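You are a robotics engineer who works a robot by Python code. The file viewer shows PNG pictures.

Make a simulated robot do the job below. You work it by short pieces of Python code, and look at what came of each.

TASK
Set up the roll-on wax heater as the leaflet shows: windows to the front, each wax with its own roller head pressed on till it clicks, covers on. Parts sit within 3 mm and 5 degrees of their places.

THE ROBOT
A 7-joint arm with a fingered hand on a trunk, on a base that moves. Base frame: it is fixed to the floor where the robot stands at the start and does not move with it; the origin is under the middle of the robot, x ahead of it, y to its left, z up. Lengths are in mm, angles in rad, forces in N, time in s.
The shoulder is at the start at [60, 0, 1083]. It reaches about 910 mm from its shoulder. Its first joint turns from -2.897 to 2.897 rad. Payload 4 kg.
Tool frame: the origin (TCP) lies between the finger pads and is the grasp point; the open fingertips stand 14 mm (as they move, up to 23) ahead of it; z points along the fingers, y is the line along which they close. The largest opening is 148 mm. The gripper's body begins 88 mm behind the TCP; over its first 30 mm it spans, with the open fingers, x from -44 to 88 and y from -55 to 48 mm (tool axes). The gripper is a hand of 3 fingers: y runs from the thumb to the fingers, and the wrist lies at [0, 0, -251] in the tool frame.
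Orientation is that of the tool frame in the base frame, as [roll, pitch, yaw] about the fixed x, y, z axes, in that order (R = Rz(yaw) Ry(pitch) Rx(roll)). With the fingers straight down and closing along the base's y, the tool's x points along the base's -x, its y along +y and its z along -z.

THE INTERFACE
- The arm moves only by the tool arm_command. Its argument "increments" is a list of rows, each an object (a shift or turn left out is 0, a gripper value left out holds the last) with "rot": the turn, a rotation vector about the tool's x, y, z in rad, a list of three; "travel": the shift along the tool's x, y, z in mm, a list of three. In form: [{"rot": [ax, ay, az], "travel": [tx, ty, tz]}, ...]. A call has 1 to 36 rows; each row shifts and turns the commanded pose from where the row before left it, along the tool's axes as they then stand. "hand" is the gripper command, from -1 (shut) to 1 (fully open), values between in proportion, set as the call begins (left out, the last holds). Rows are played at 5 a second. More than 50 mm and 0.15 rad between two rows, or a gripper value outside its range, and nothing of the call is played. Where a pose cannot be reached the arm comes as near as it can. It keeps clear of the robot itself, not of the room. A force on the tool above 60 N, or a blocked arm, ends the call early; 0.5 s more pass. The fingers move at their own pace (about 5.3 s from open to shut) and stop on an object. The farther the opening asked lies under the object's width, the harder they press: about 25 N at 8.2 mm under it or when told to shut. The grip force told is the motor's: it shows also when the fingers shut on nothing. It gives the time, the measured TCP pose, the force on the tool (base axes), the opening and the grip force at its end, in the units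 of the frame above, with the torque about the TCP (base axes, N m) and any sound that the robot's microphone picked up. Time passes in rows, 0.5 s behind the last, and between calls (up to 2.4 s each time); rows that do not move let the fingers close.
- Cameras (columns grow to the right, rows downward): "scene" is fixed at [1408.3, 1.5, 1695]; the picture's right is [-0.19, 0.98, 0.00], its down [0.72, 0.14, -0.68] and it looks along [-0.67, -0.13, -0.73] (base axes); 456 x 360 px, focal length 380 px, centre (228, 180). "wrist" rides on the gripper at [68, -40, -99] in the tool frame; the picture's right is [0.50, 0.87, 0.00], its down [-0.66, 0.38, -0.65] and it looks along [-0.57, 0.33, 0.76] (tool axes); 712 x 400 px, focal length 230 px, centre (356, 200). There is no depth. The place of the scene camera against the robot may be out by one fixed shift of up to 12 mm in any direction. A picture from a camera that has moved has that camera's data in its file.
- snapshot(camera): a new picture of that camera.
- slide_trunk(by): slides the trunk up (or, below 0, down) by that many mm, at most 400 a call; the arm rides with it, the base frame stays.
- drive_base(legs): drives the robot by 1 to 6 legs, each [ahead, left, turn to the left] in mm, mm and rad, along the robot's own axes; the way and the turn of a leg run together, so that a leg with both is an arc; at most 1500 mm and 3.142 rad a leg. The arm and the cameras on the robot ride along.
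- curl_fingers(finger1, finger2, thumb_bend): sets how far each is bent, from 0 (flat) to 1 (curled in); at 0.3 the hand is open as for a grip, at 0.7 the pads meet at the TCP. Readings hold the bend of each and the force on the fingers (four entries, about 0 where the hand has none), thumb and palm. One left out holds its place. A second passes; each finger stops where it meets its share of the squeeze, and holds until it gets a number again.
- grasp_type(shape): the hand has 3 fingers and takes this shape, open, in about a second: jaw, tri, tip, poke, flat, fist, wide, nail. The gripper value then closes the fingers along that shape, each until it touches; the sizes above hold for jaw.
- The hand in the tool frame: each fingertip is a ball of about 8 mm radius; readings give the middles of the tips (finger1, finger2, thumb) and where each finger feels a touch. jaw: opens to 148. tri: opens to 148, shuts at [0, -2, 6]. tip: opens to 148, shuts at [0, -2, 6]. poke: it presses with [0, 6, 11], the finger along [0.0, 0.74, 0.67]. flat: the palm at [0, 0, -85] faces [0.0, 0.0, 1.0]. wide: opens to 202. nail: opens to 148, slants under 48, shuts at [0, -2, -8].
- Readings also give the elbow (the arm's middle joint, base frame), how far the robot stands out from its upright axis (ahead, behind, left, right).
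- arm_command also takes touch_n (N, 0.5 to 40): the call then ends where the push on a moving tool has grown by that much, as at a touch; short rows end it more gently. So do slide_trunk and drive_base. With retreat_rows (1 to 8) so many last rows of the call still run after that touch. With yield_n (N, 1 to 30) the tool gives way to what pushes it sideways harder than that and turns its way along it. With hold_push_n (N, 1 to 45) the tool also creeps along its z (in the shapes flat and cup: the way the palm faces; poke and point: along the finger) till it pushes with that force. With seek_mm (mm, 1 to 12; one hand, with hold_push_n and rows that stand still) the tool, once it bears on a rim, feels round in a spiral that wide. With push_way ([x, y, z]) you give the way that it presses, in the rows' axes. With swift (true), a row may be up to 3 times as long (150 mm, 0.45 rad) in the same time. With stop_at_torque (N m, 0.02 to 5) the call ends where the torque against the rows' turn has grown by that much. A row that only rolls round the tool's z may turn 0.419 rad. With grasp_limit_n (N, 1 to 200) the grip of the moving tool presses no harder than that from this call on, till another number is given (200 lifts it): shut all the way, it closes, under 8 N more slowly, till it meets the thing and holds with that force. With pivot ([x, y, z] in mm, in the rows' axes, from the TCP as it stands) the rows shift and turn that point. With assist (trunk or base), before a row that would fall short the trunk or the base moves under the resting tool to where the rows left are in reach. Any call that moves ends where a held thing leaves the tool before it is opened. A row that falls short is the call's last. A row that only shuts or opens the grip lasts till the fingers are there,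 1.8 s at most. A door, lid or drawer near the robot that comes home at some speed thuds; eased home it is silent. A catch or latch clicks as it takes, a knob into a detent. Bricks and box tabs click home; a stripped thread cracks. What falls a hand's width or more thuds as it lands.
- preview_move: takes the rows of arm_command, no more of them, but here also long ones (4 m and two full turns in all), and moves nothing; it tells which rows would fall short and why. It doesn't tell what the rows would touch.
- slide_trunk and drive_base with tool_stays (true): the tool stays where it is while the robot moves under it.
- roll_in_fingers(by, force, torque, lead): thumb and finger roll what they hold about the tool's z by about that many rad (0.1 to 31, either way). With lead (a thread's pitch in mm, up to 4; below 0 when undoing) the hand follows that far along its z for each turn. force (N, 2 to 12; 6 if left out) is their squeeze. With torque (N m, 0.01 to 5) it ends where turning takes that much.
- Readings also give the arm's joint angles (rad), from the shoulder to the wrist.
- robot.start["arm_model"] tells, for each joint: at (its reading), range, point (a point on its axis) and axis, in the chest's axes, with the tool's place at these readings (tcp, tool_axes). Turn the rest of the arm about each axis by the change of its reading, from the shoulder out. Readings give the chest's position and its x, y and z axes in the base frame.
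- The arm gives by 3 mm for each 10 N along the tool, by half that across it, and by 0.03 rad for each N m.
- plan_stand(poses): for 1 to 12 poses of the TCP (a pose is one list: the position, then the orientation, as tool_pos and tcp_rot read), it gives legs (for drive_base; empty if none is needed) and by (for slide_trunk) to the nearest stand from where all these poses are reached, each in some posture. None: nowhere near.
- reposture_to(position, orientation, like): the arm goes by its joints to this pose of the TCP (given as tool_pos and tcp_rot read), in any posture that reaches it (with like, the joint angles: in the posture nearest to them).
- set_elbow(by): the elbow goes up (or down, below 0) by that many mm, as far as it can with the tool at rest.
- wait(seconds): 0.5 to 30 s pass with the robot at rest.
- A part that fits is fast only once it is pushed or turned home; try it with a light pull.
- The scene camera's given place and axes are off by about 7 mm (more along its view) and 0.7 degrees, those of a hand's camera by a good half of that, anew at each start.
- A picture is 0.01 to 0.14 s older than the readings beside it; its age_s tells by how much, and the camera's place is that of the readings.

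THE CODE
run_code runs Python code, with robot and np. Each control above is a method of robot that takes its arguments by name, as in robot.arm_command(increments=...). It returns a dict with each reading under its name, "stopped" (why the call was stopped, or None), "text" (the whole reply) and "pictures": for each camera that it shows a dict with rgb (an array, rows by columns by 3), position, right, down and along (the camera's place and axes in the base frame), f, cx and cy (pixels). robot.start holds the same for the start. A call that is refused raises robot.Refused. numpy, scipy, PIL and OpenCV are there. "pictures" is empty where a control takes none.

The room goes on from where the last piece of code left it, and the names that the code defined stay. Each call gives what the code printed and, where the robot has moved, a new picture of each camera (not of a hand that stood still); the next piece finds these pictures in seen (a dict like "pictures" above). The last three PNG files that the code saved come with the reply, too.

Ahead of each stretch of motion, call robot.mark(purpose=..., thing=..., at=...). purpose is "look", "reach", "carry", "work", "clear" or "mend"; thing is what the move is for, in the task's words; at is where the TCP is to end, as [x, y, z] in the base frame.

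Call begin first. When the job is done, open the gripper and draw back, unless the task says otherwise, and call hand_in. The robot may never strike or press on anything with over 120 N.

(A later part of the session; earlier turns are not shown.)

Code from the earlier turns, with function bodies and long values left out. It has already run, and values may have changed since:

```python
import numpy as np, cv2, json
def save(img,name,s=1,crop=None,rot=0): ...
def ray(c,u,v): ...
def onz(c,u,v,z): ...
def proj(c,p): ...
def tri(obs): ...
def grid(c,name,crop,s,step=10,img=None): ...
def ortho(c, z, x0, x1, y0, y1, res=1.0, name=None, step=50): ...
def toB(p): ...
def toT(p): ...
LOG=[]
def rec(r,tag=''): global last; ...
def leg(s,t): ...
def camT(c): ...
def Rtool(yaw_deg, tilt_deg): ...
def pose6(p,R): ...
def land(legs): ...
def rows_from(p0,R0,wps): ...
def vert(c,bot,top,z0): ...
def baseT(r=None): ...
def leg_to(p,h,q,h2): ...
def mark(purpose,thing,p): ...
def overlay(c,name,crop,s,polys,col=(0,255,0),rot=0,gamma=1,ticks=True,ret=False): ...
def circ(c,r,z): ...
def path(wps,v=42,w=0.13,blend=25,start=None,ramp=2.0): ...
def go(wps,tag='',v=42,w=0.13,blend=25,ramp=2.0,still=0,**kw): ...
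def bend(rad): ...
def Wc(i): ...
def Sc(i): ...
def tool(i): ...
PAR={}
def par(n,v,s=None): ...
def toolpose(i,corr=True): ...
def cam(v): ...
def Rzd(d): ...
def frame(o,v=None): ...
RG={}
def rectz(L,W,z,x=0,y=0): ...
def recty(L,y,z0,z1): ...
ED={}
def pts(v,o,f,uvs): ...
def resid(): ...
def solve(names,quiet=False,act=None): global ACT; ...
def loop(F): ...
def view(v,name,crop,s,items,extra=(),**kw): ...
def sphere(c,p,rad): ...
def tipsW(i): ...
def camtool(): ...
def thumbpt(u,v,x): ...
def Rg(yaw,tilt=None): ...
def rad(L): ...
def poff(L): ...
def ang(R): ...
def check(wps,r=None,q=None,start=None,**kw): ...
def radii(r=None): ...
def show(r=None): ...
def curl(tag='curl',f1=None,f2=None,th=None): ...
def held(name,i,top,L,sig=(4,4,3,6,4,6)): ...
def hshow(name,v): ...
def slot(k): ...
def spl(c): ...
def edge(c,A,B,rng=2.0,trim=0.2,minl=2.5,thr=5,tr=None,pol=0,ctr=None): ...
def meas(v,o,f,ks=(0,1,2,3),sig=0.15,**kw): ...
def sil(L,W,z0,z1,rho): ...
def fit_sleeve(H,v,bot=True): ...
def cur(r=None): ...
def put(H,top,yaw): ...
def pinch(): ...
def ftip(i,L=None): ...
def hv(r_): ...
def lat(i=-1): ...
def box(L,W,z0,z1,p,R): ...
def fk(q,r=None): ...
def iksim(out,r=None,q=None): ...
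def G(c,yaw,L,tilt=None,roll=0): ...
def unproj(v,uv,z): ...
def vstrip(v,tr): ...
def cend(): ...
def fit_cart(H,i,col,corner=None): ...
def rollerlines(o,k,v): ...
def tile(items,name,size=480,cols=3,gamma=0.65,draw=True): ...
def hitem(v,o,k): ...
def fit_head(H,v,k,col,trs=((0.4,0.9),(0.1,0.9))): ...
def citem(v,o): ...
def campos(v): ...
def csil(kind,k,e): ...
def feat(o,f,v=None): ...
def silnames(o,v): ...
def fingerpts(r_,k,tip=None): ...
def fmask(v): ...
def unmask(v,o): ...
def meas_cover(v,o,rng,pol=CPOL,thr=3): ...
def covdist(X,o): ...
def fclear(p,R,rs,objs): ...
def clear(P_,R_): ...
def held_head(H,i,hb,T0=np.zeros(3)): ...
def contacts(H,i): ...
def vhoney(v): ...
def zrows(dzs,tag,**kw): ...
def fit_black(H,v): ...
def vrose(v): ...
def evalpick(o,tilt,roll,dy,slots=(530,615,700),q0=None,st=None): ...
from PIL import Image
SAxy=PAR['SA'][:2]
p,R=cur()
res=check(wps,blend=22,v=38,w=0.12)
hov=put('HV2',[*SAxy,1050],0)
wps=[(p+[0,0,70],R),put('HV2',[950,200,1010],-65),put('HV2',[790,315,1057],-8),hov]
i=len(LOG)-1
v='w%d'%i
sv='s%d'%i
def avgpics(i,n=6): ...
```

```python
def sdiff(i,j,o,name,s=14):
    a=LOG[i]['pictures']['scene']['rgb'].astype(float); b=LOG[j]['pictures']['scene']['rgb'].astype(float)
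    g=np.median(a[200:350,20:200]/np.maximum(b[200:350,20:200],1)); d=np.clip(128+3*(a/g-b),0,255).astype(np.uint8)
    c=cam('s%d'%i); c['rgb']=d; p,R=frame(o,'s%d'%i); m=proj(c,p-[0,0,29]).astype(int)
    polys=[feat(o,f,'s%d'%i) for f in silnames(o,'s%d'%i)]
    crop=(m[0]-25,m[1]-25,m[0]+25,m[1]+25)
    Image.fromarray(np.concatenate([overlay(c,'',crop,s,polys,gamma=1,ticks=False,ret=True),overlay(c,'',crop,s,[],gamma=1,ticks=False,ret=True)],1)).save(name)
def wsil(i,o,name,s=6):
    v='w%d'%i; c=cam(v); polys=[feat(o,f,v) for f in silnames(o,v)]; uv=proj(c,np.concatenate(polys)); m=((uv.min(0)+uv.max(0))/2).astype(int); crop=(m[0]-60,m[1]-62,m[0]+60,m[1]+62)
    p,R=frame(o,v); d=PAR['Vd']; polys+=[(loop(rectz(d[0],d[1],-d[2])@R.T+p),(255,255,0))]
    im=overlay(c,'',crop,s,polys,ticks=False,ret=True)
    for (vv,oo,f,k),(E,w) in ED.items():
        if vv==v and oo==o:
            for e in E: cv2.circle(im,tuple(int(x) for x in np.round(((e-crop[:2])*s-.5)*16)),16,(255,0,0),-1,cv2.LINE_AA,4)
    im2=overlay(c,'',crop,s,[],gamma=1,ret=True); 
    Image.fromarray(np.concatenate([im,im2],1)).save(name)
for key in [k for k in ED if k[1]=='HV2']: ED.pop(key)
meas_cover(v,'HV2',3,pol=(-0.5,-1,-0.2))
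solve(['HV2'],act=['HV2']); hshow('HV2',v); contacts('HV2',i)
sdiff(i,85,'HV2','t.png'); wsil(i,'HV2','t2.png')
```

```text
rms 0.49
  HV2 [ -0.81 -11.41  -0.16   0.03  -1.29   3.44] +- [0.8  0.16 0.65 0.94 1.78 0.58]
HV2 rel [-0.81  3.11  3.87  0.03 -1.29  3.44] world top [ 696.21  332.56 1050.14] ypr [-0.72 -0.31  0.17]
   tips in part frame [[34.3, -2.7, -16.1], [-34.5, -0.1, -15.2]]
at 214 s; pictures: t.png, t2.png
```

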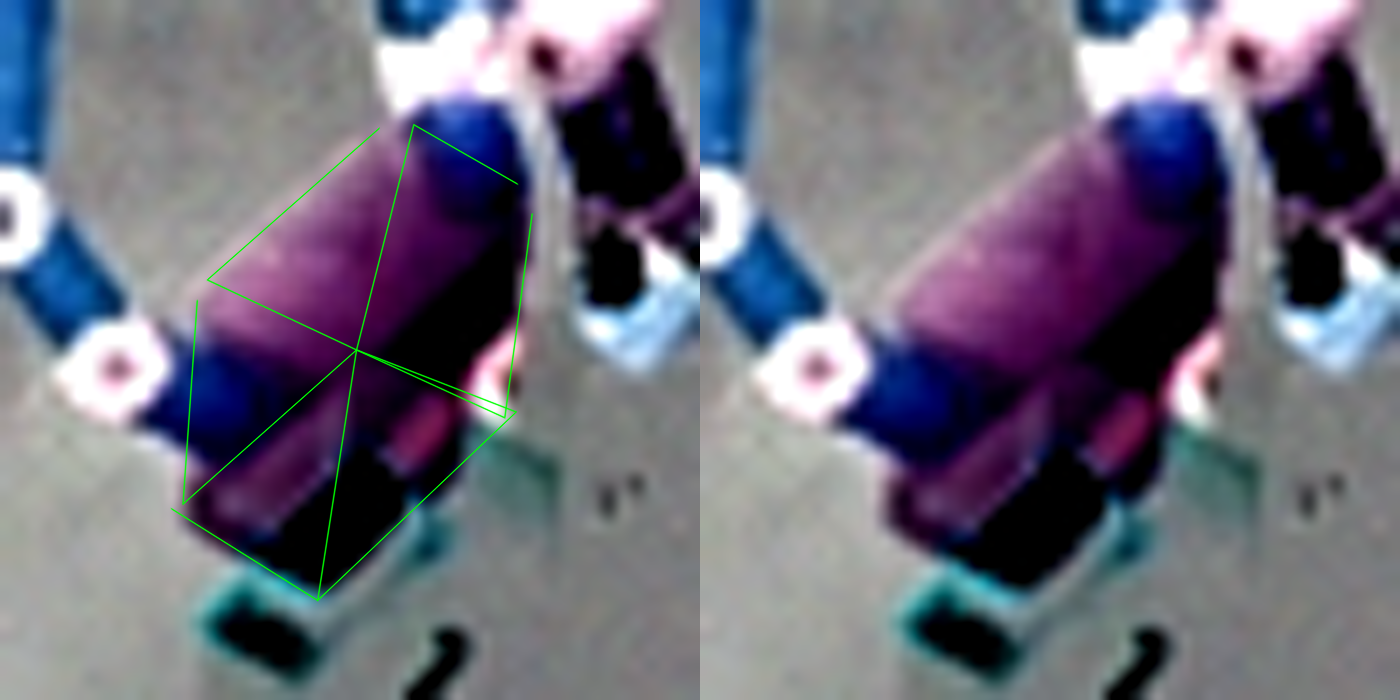

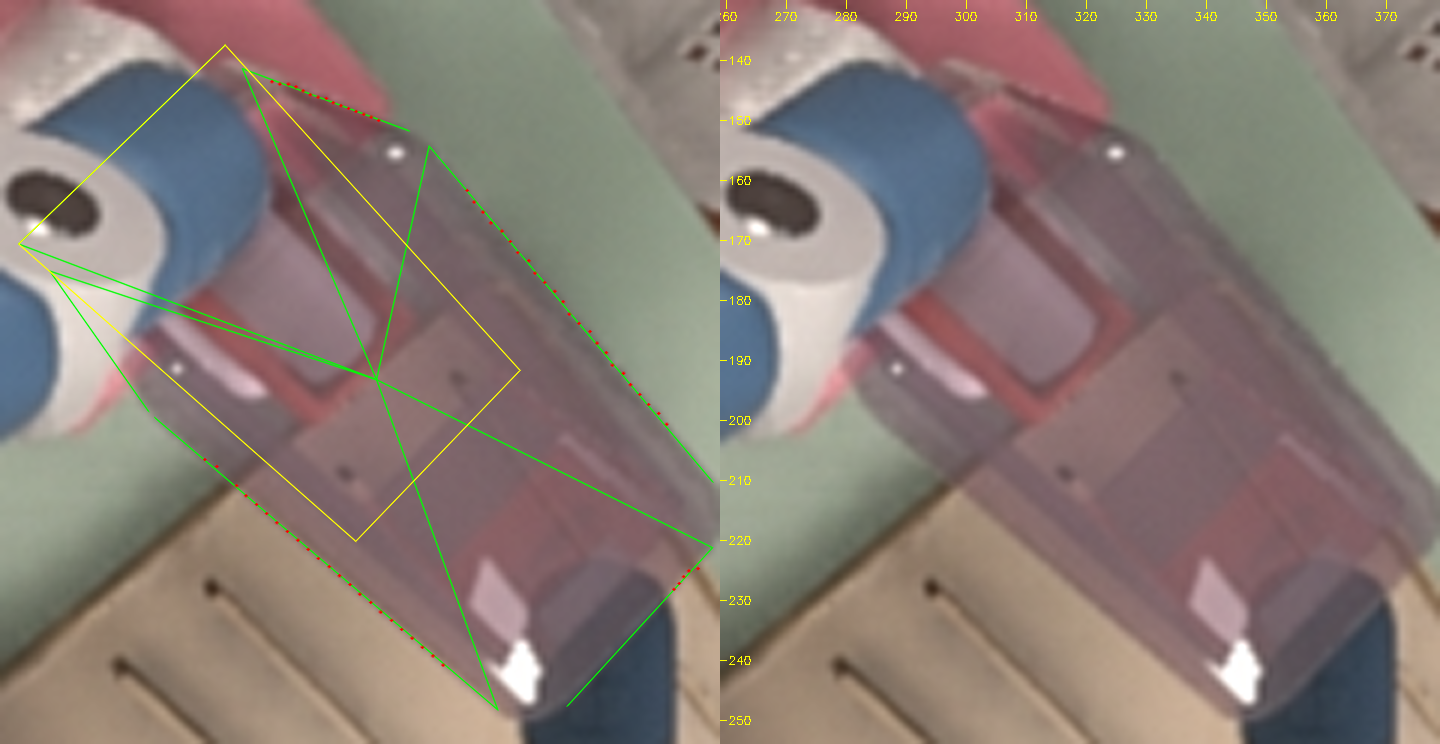

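```python
T0=[700.1,333.4]
r=go([put('HV2',[*T0,1043],-0.3),put('HV2',[*T0,1025],-0.3)],'cover over roller',v=5,w=0.01,blend=1.5,touch_n=4); lat()
i=len(LOG)-1; v='w%d'%i
vstrip(v,(0.2,0.6)); meas(v,'SR','out',(0,1,2),rng=3); unmask(v,'heat'); solve(['v%d'%i],act=['heat','SR'])
hshow('HV2',v)
view(v,'t.png',(100,0,400,270),4,[('heat','strip'),('SR','out'),('SA','out')]); wsil(i,'HV2','t2.png'); sdiff(i,85,'HV2','t3.png')
```

```text
#87 stop: None pinch [ 701.47  328.84 1007.68] ang [-3.55 33.92  1.13] F [0.39 0.33 0.4 ] M [ 0.04  0.   -0.02] elbow [ 611. -102. 1294.] chest z 1149.2 clear [279.  99.]
   r,z [[49.9, 5.7], [38.7, 6.1], [40.4, 5.8]] ff [0.0, 10.9, 0.1, 0.0, 10.9, 0.0] grip 10.9 q [-0.037, 1.026, -0.429, 0.908, 0.623, 0.714, 0.66]
    {'touch': [None, [-29.9, 15.8, 5.9], [-2.0, -36.1, 6.0]]}
   lateral [-0.1 -0.9 -0.1] f2 [33.96  2.5   1.57] th [-34.94   0.95   0.88]
rms 0.56
  v87 [-0.81  0.92  0.03  0.48  0.23 -0.32] +- [0.12 0.12 0.34 0.62 0.69 0.65]
HV2 rel [-0.81  3.11  3.87  0.03 -1.29  3.44] world top [ 700.37  332.91 1024.59] ypr [-0.12  0.01 -0.15]
at 216 s; pictures: scene, wrist, t.png, t2.png, t3.png
```

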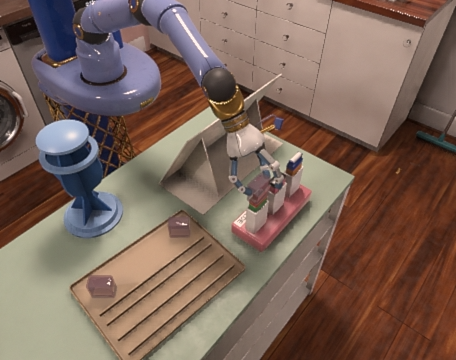

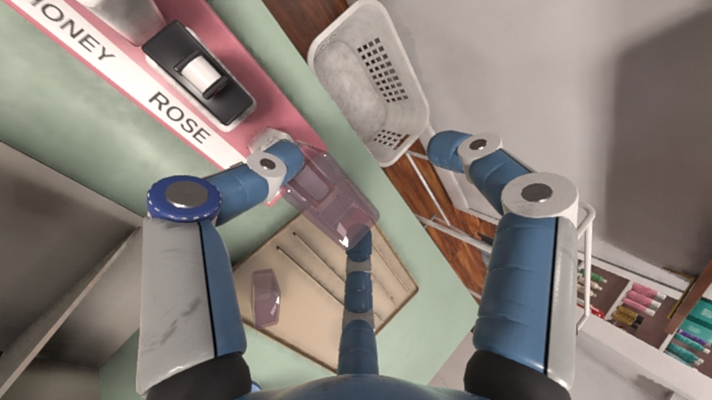

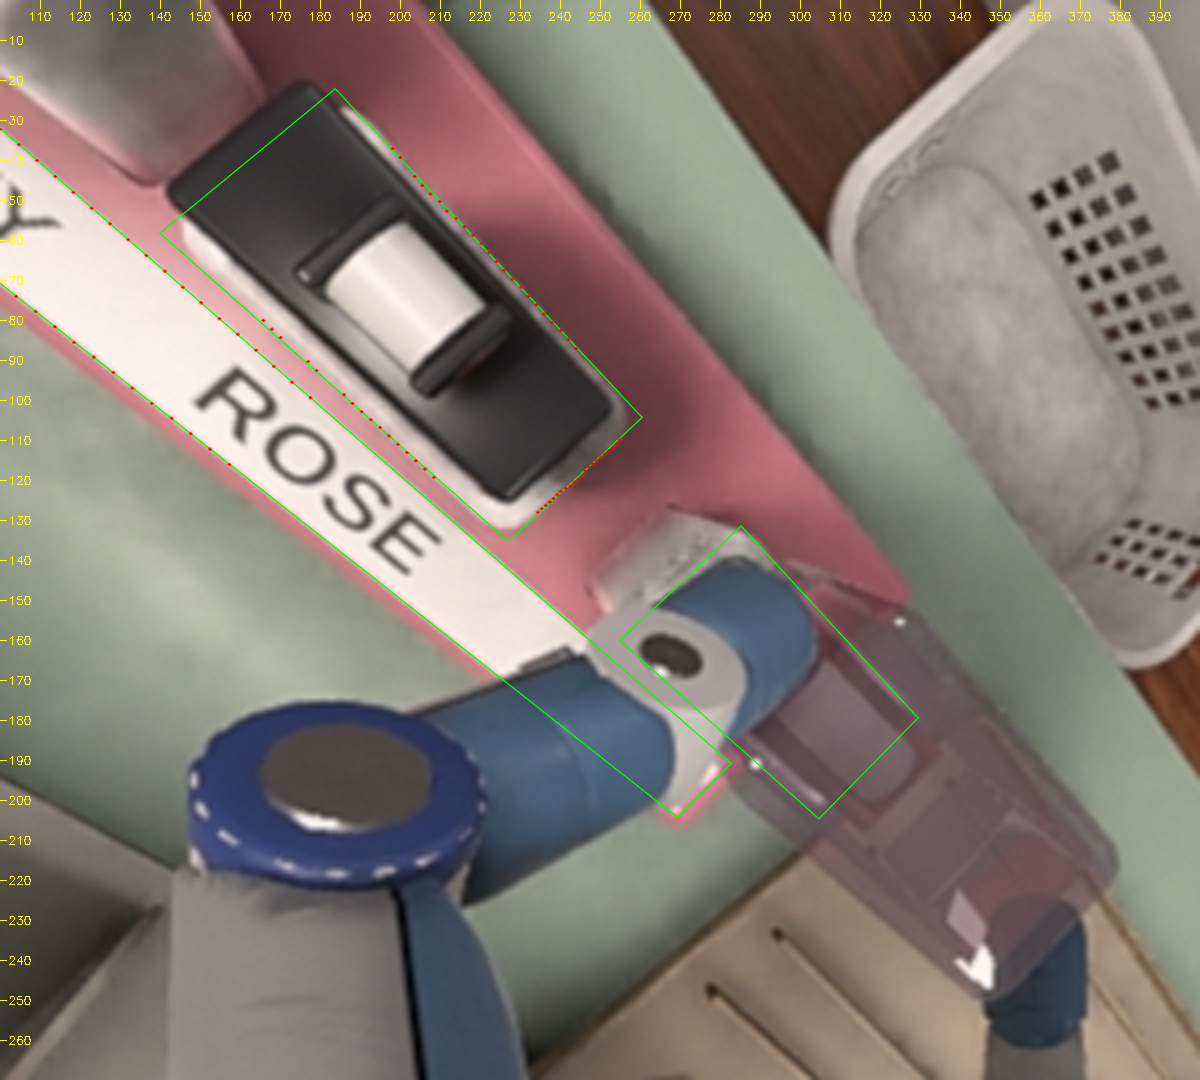

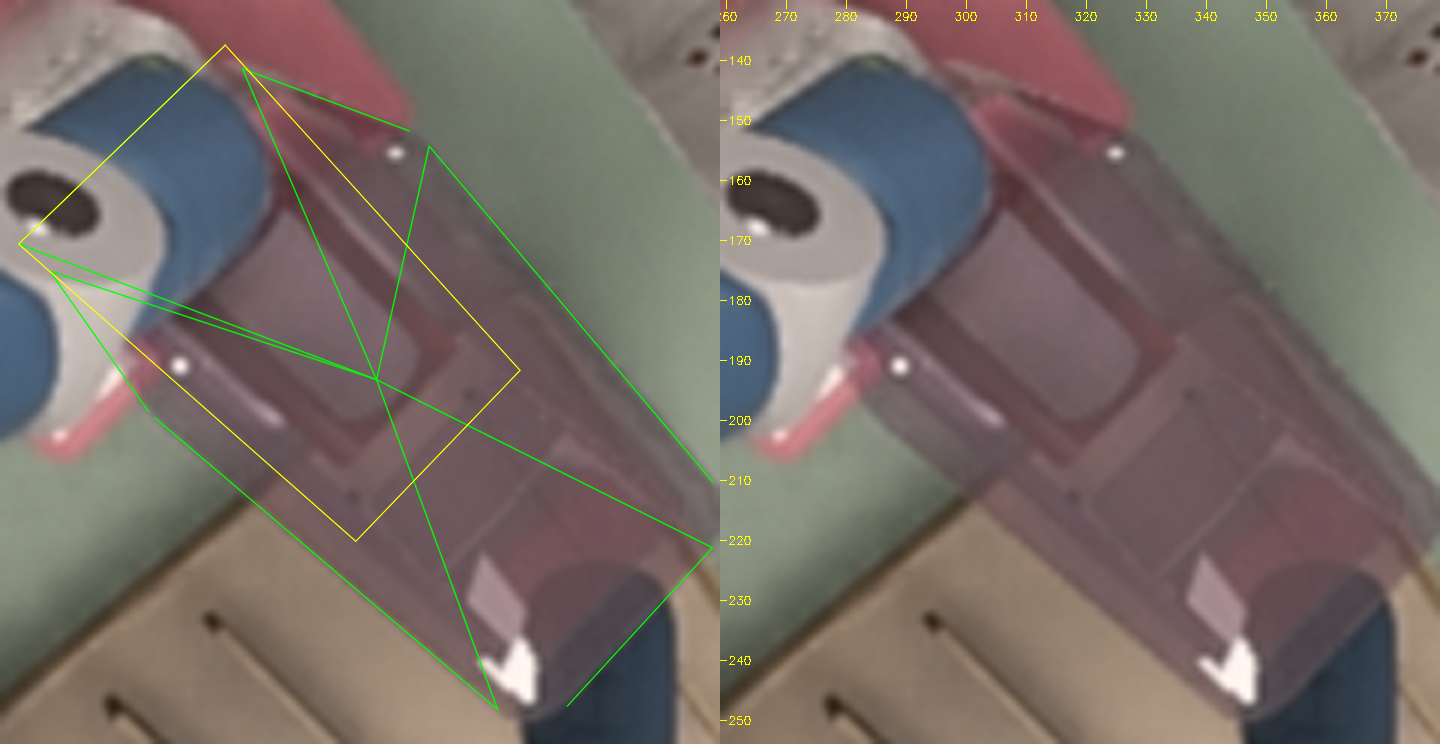

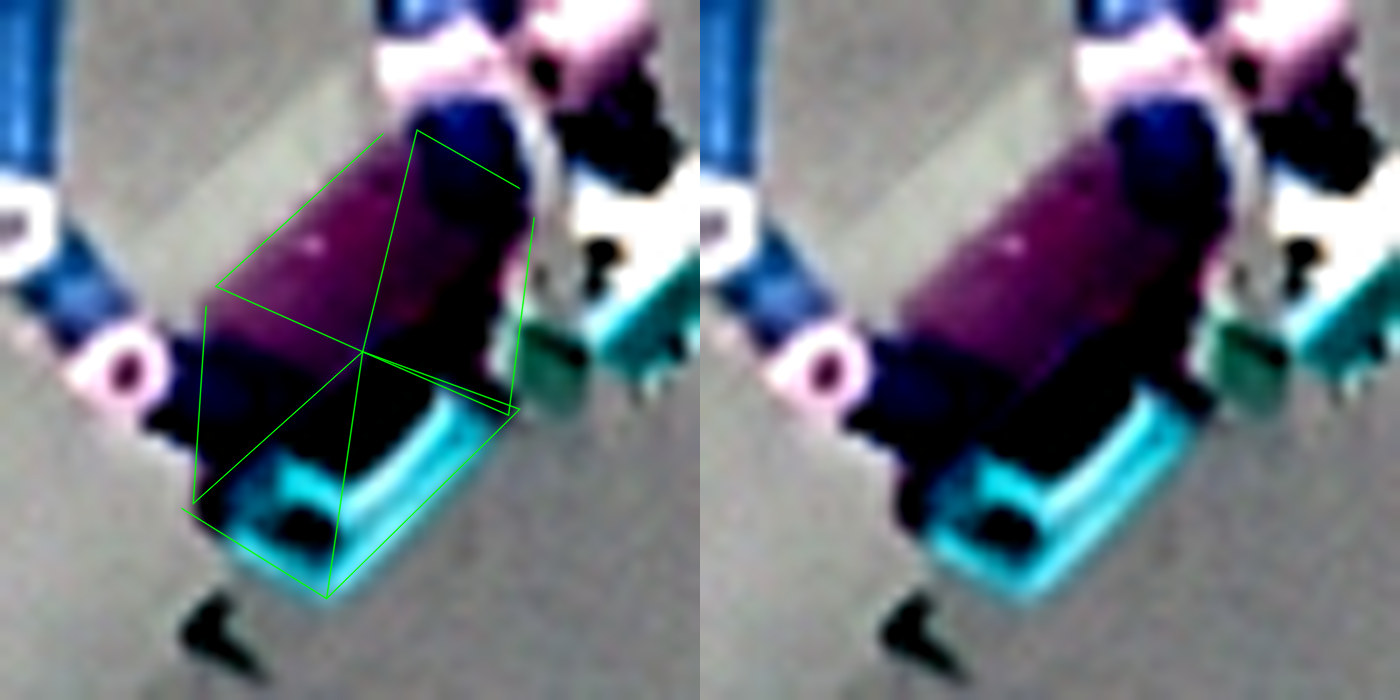

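```python
r=go([put('HV2',[*T0,1021],-0.3),put('HV2',[699.9,333.6,985],-0.2)],'cover down',v=3,w=0.01,blend=1,touch_n=4); lat()
i=len(LOG)-1; v='w%d'%i
vstrip(v,(0.3,0.6)); meas(v,'SR','out',(1,),rng=3); unmask(v,'heat'); solve(['v%d'%i],act=['heat','SR'])
hshow('HV2',v)
view(v,'t.png',(100,0,400,270),4,[('heat','strip'),('SR','out'),('SA','out')]); wsil(i,'HV2','t2.png'); sdiff(i,85,'HV2','t3.png')
```

```text
#88 stop: stopped in row 16: the force on the tool changed by as much as was asked; the commanded pose now lies on the row's line, as far along as the tool got pinch [701.14 329.75 974.39] ang [-3.63 34.02  1.22] F [-1.41  0.71  2.4 ] M [-0.06  0.07  0.08] elbow [ 608.  -98. 1282.] chest z 1148.6 clear [269.  82.]
   r,z [[49.9, 5.7], [40.1, 5.7], [41.5, 6.5]] ff [0.1, 5.9, 0.0, 0.0, 7.2, 0.0] grip 6.7 q [-0.042, 1.07, -0.435, 0.929, 0.681, 0.66, 0.613]
    {'touch': [None, [-31.9, 15.1, 5.4], [-2.7, -36.7, 7.6]], 'stopped in row 16': "the force on the tool changed by as much as was asked; the commanded pose now lies on the row's line, as far along as the tool got"}
   lateral [-0.1 -0.1  0. ] f2 [34.76  1.13  1.12] th [-35.94   0.95   0.04]
rms 0.56
  v88 [-0.7   0.35 -0.1   0.16  0.1  -0.03] +- [0.11 0.16 0.39 0.68 0.7  0.67]
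HV2 rel [-0.81  3.11  3.87  0.03 -1.29  3.44] world top [700.19 333.22 991.17] ypr [-0.19  0.1  -0.07]
at 220 s; pictures: scene, wrist, t.png, t2.png, t3.png
```

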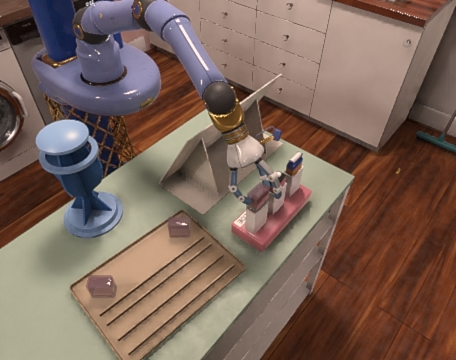

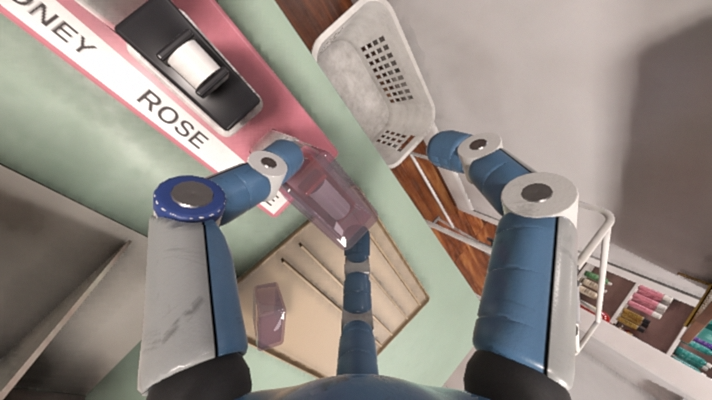

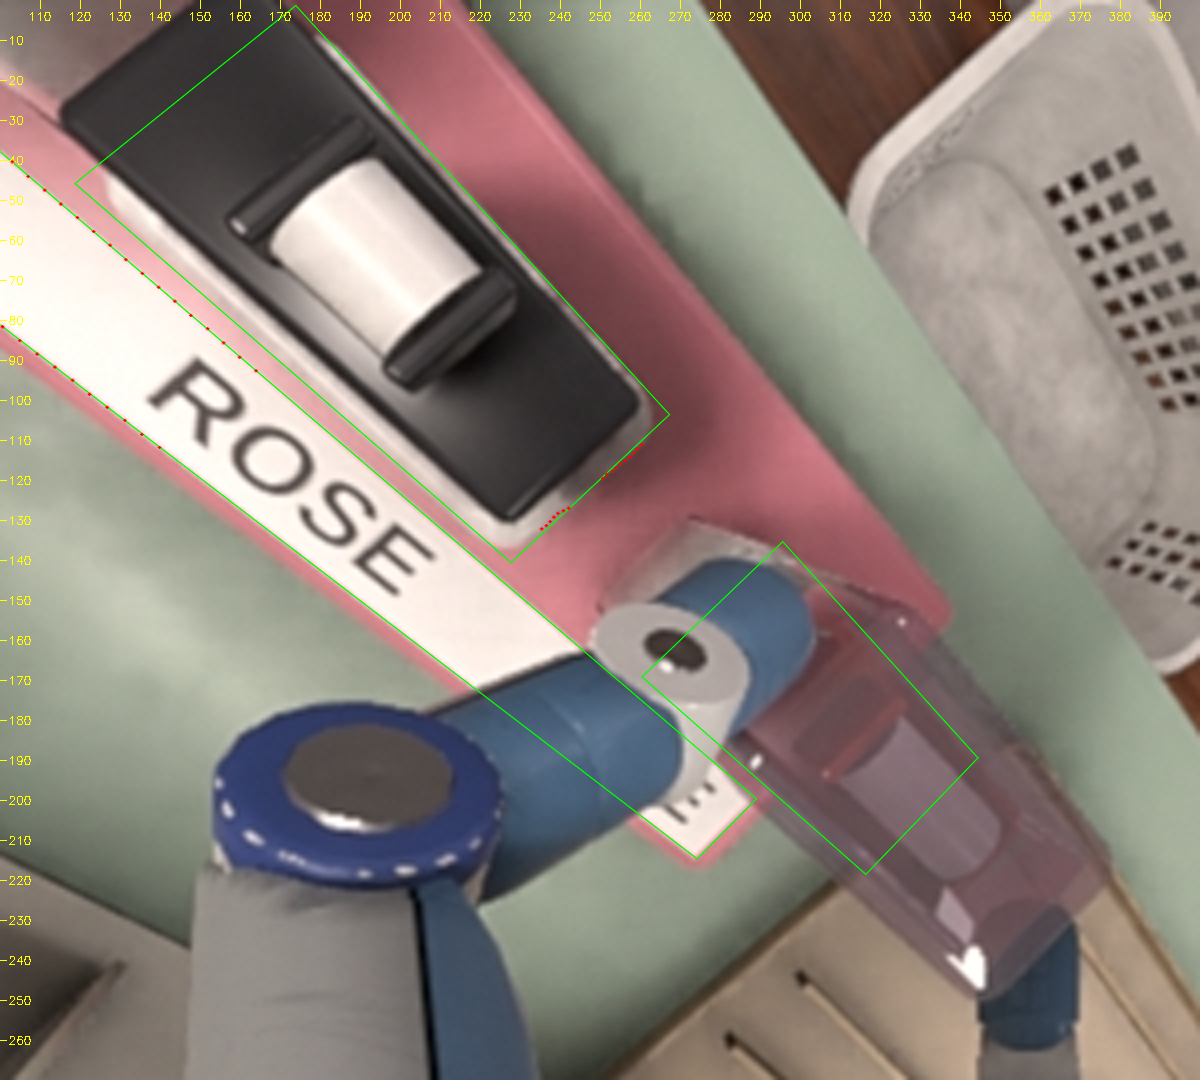

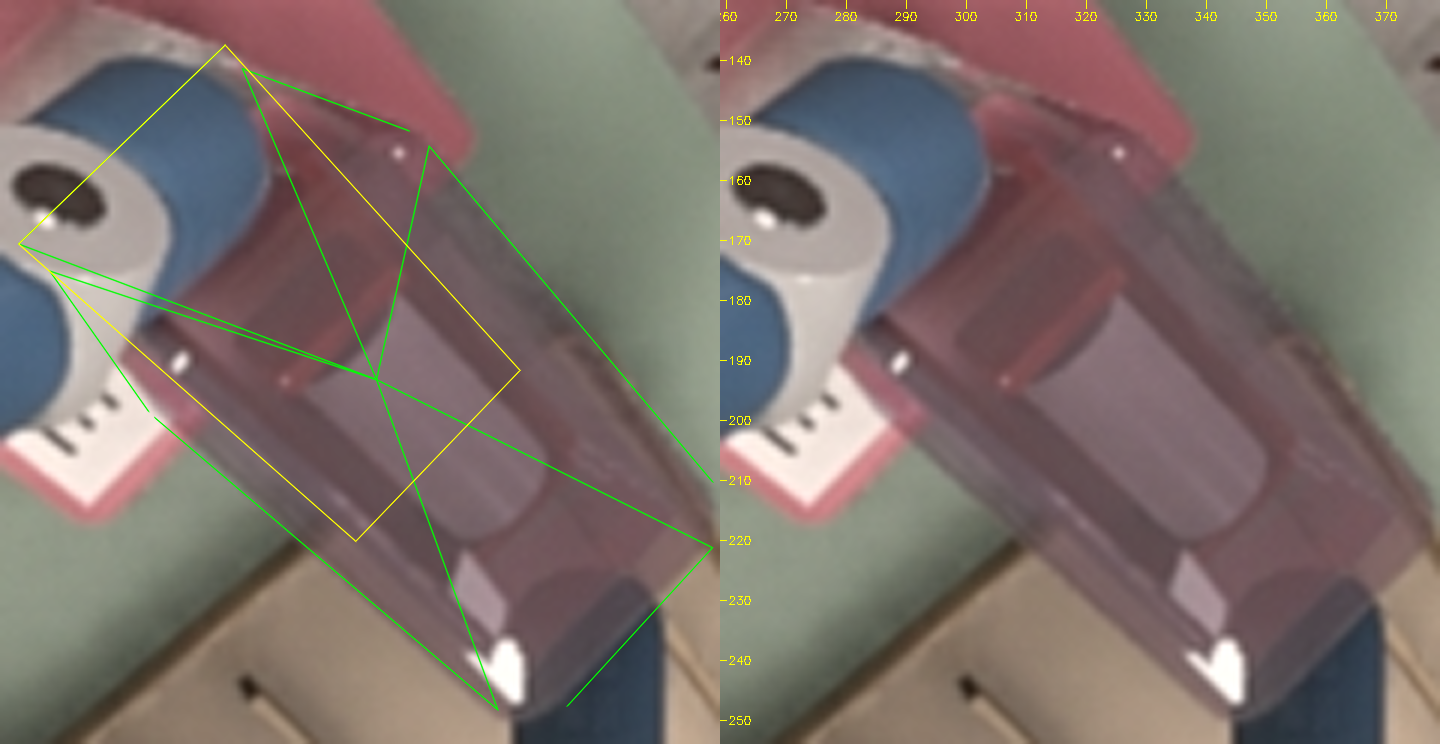

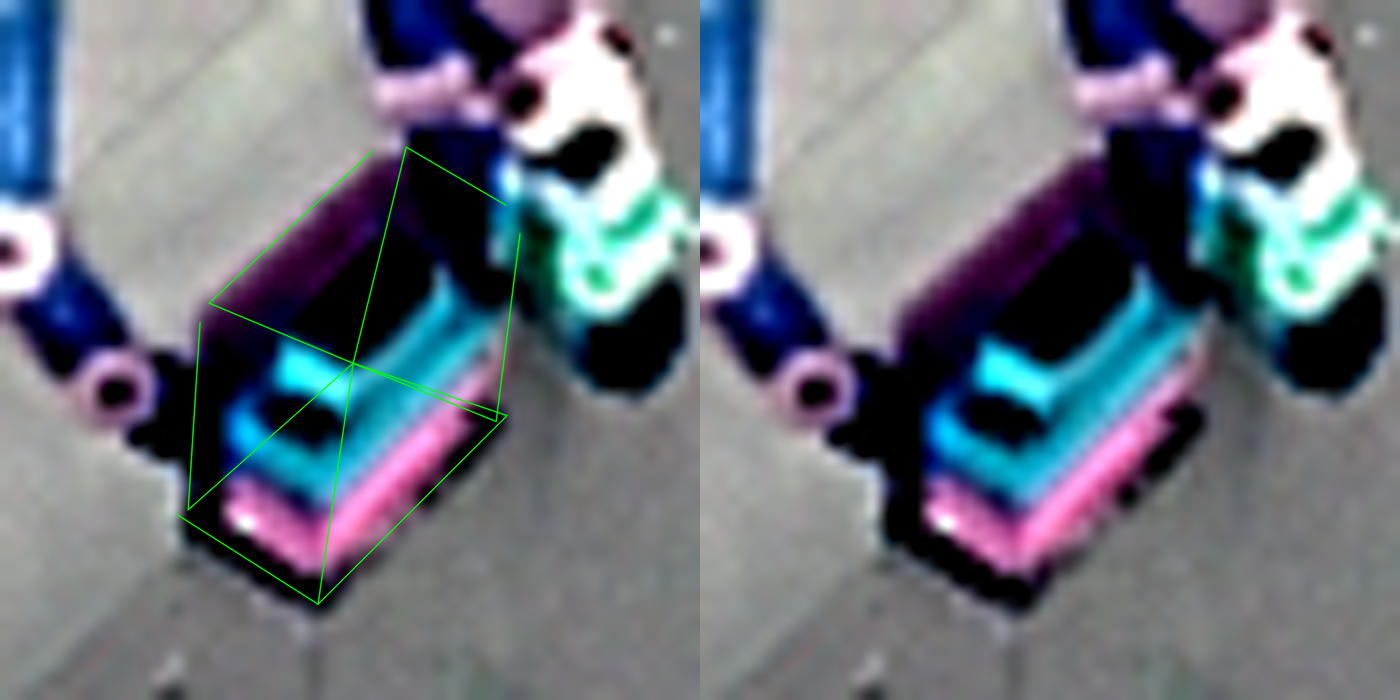

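```python
p,R=cur(); mark('work','cover',p+[0,0,-2])
r=zrows([-1,-1,0,0],'press cover')
i=len(LOG)-1; v='w%d'%i
vstrip(v,(0.3,0.6)); meas(v,'SR','out',(1,),rng=3); unmask(v,'heat'); solve(['v%d'%i],act=['heat','SR'])
hshow('HV2',v)
print({k:PAR[k] for k in PAR if k.endswith('d') or k.startswith('z')})
wsil(i,'HV2','t2.png'); sdiff(i,85,'HV2','t3.png'); sdiff(i,88,'HV2','t.png')
```

```text
#89 stop: None pinch [702.09 330.27 973.2 ] ang [-3.73 33.9   1.19] F [-0.23 -1.04  3.3 ] M [-0.06  0.06  0.  ] elbow [ 608.  -98. 1282.] chest z 1148.6 clear [268.  81.]
   r,z [[49.9, 5.7], [37.6, 6.7], [41.3, 6.2]] ff [0.1, 7.9, 0.0, 0.0, 8.3, 0.0] grip 8.4 q [-0.042, 1.072, -0.435, 0.93, 0.679, 0.658, 0.614]
    {'mean force': [-0.55, -0.23, 3.55], 'touch': [None, [-29.5, 15.8, 6.8], [-1.7, -36.1, 5.7]]}
   lateral [-0.1 -2.   0.3] f2 [33.55  4.08  1.91] th [-35.92   1.08   0.49]
rms 0.56
  v89 [-0.61 -0.13 -0.05 -0.06  0.1   0.18] +- [0.12 0.16 0.38 0.68 0.7  0.67]
HV2 rel [-0.81  3.11  3.87  0.03 -1.29  3.44] world top [701.23 333.3  990.03] ypr [-0.27 -0.04 -0.09]
{'Sd': array([59.03, 33.76, 51.74, 25.05]), 'zsl': array([920.17]), 'zca': array([927.81]), 'Pd': array([60.31, 34.19, 84.62]), 'Cd': array([50.05, 23.48]), 'Ld': array([ 418.43, -151.14, -259.75]), 'Td': array([1310.05,  617.9 ]), 'zco': array([863.46]), 'Vd': array([58.74, 32.56, 57.46]), 'zhd': array([804.7]), 'Bd': array([49.64, 23.72, 14.74])}
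at 221 s; pictures: scene, wrist, t2.png, t3.png, t.png
```

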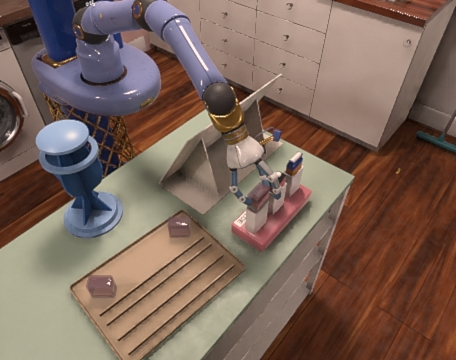

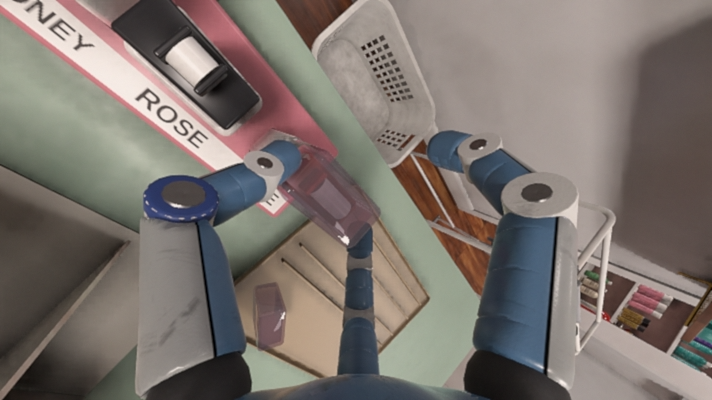

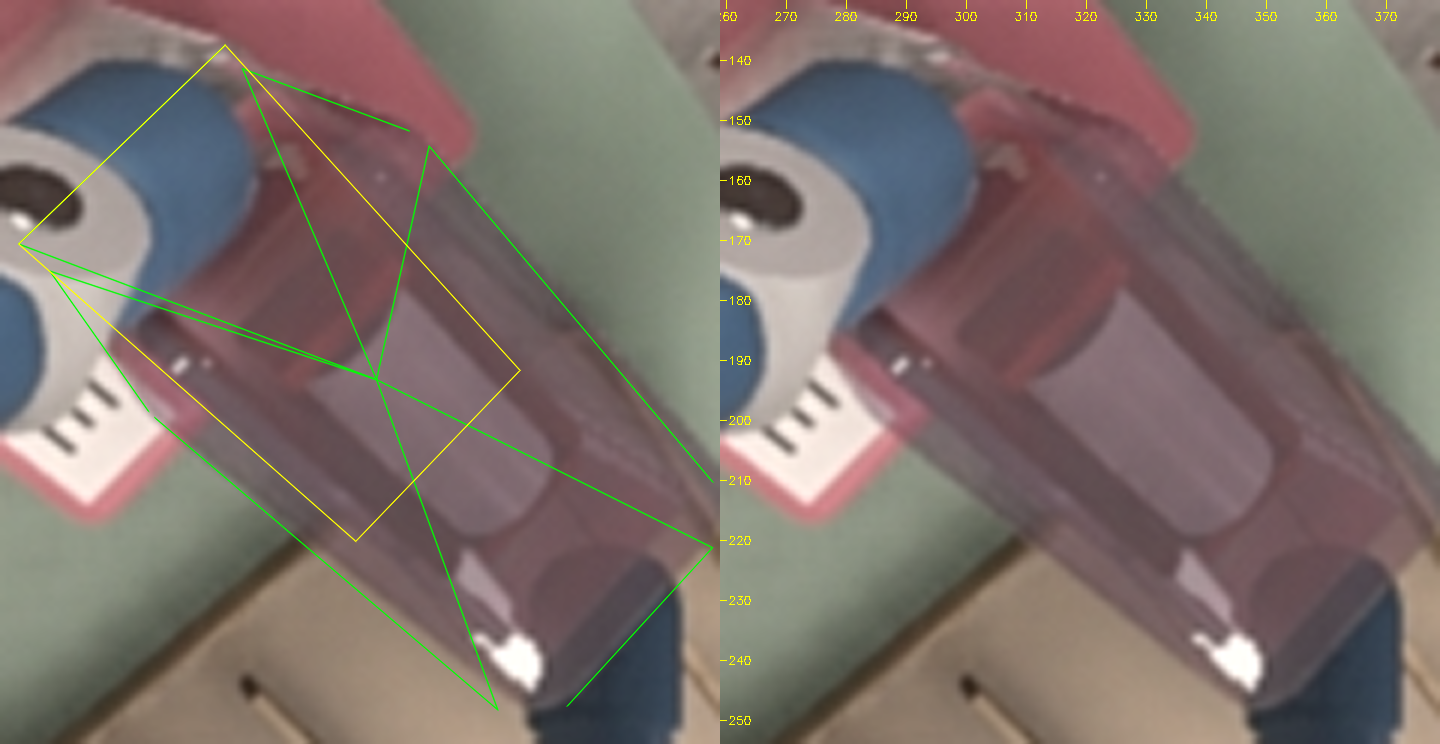

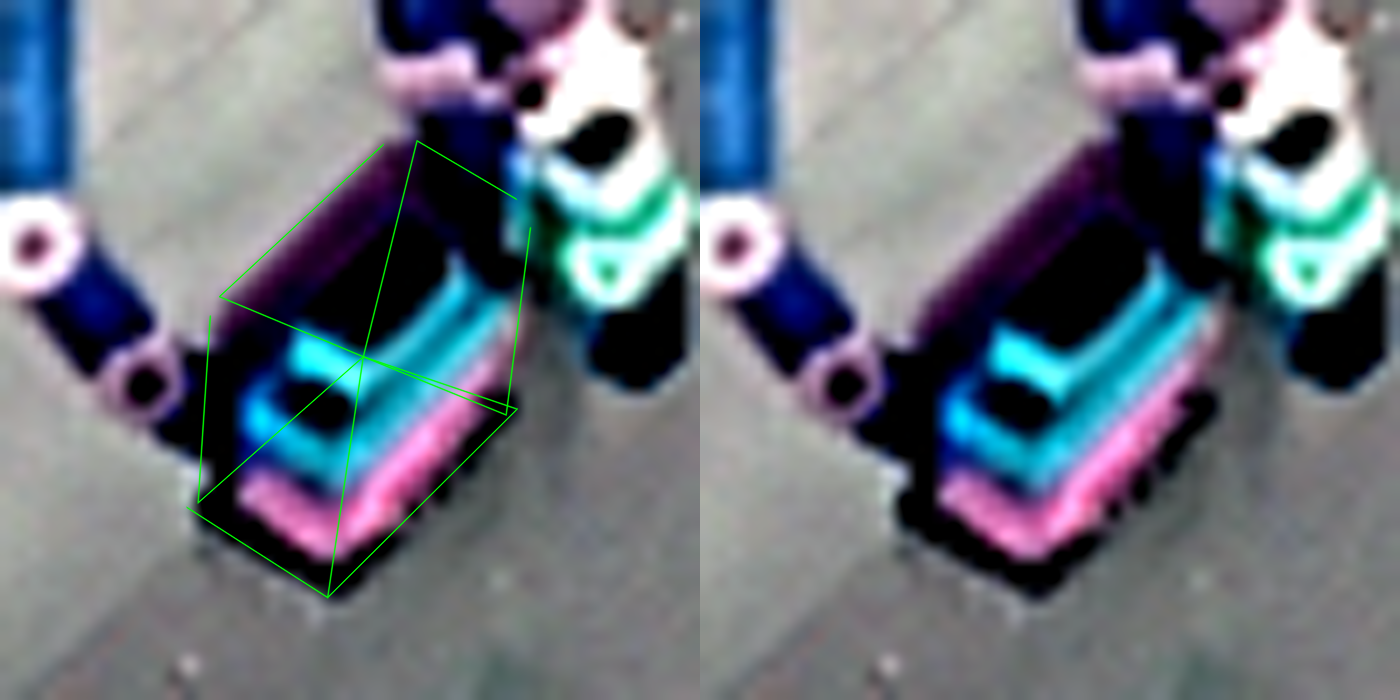

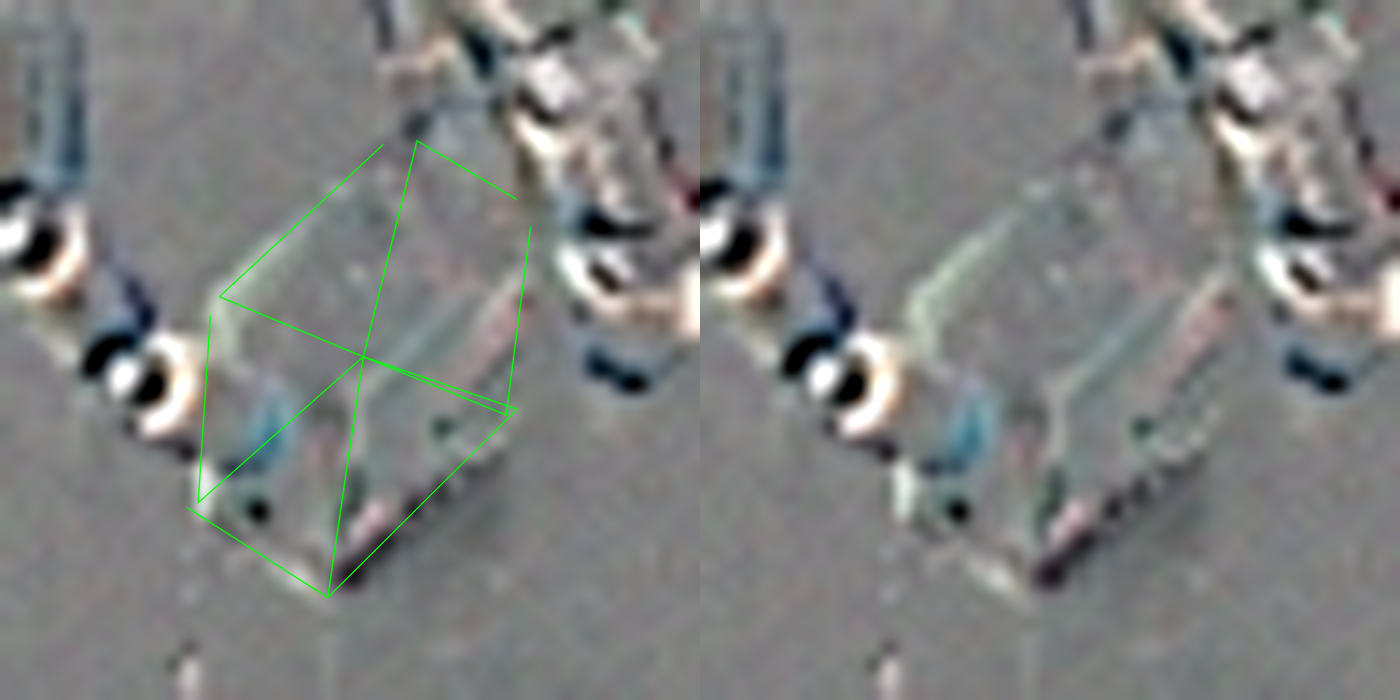

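```python
def seat(name,xy,yaw=0): par(name,[xy[0],xy[1],989.7,yaw,0,0],[3,3,0.7,4,0.7,0.7])
seat('VA',[700,335.5],2.5)
meas_cover(v,'VA',3,pol=(-0.5,-1,-0.2)); solve(['VA'],act=['VA'])
wsil(i,'VA','t2.png'); sdiff(i,85,'VA','t3.png')
```

```text
rms 0.5
  VA [700.65 334.17 990.04   1.57  -0.46  -0.12] +- [0.48 0.13 0.45 0.52 0.5  0.64]
at 221 s; pictures: t2.png, t3.png
```

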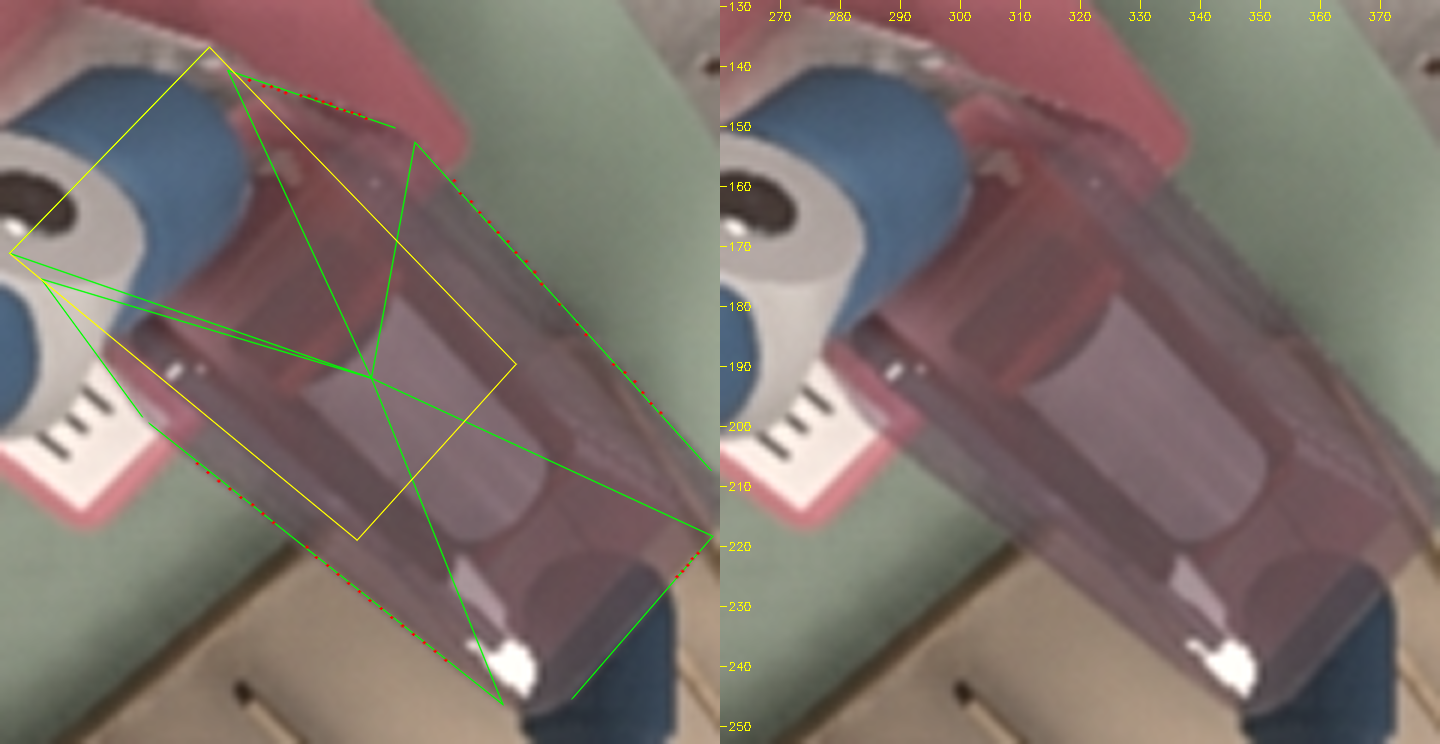

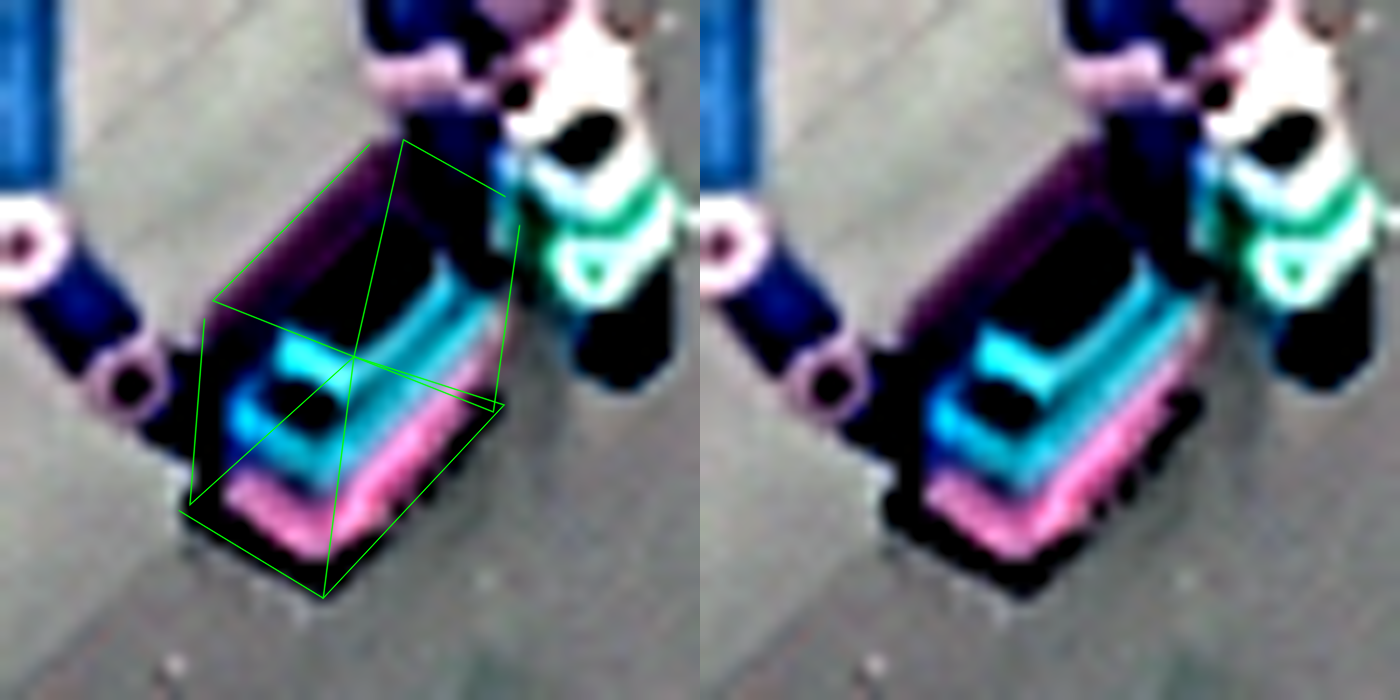

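```python
p,R=cur(); mark('clear','cover',p+[0,0,50])
r=curl('open cover',f2=48,th=48); lat()
i=len(LOG)-1; v='w%d'%i
vstrip(v,(0.3,0.6)); meas(v,'SR','out',(1,),rng=3); unmask(v,'heat'); solve(['v%d'%i],act=['heat','SR'])
def drop(o):
    for key in [k for k in ED if k[1]==o]: ED.pop(key)
drop('VA'); seat('VA',[700,333.5],0)
for rng in (5,3): meas_cover(v,'VA',rng,pol=(-0.5,-1,-0.2)); solve(['VA'],act=['VA'])
wsil(i,'VA','t2.png'); sdiff(i,85,'VA','t3.png'); print(tipsW(i))
```

```text
#90 stop: None pinch [701.46 330.37 971.14] ang [-3.73 33.91  1.13] F [-0.04 -0.14  0.  ] M [-0.04  0.03 -0.01] elbow [ 609.  -96. 1278.] chest z 1148.6 clear [268.  81.]
   r,z [[49.9, 5.7], [49.4, 5.1], [49.7, 5.8]] ff [0.0, 0.0, 0.0, 0.0, 0.1, 0.1] grip 0.0 q [-0.042, 1.073, -0.435, 0.93, 0.681, 0.654, 0.613]
    {'mean force': [-0.04, -0.05, 0.95]}
   lateral [-0.1 -0.9  0.2] f2 [43.23 -2.43 -0.55] th [-43.14  -2.69  -1.57]
rms 0.56
  v90 [-0.54 -0.02 -0.05 -0.01  0.1   0.2 ] +- [0.11 0.16 0.38 0.68 0.7  0.67]
rms 0.5
  VA [700.35 333.18 989.27   0.3   -0.49  -0.08] +- [0.38 0.13 0.36 0.5  0.5  0.65]
rms 0.48
  VA [700.28 333.19 989.32   0.41  -0.51  -0.13] +- [0.38 0.13 0.35 0.48 0.49 0.64]
[[ 705.48  389.36 1011.24]
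 [ 743.89  325.13  969.69]
 [ 657.68  330.46  970.38]]
at 222 s; pictures: scene, wrist, t2.png, t3.png
```

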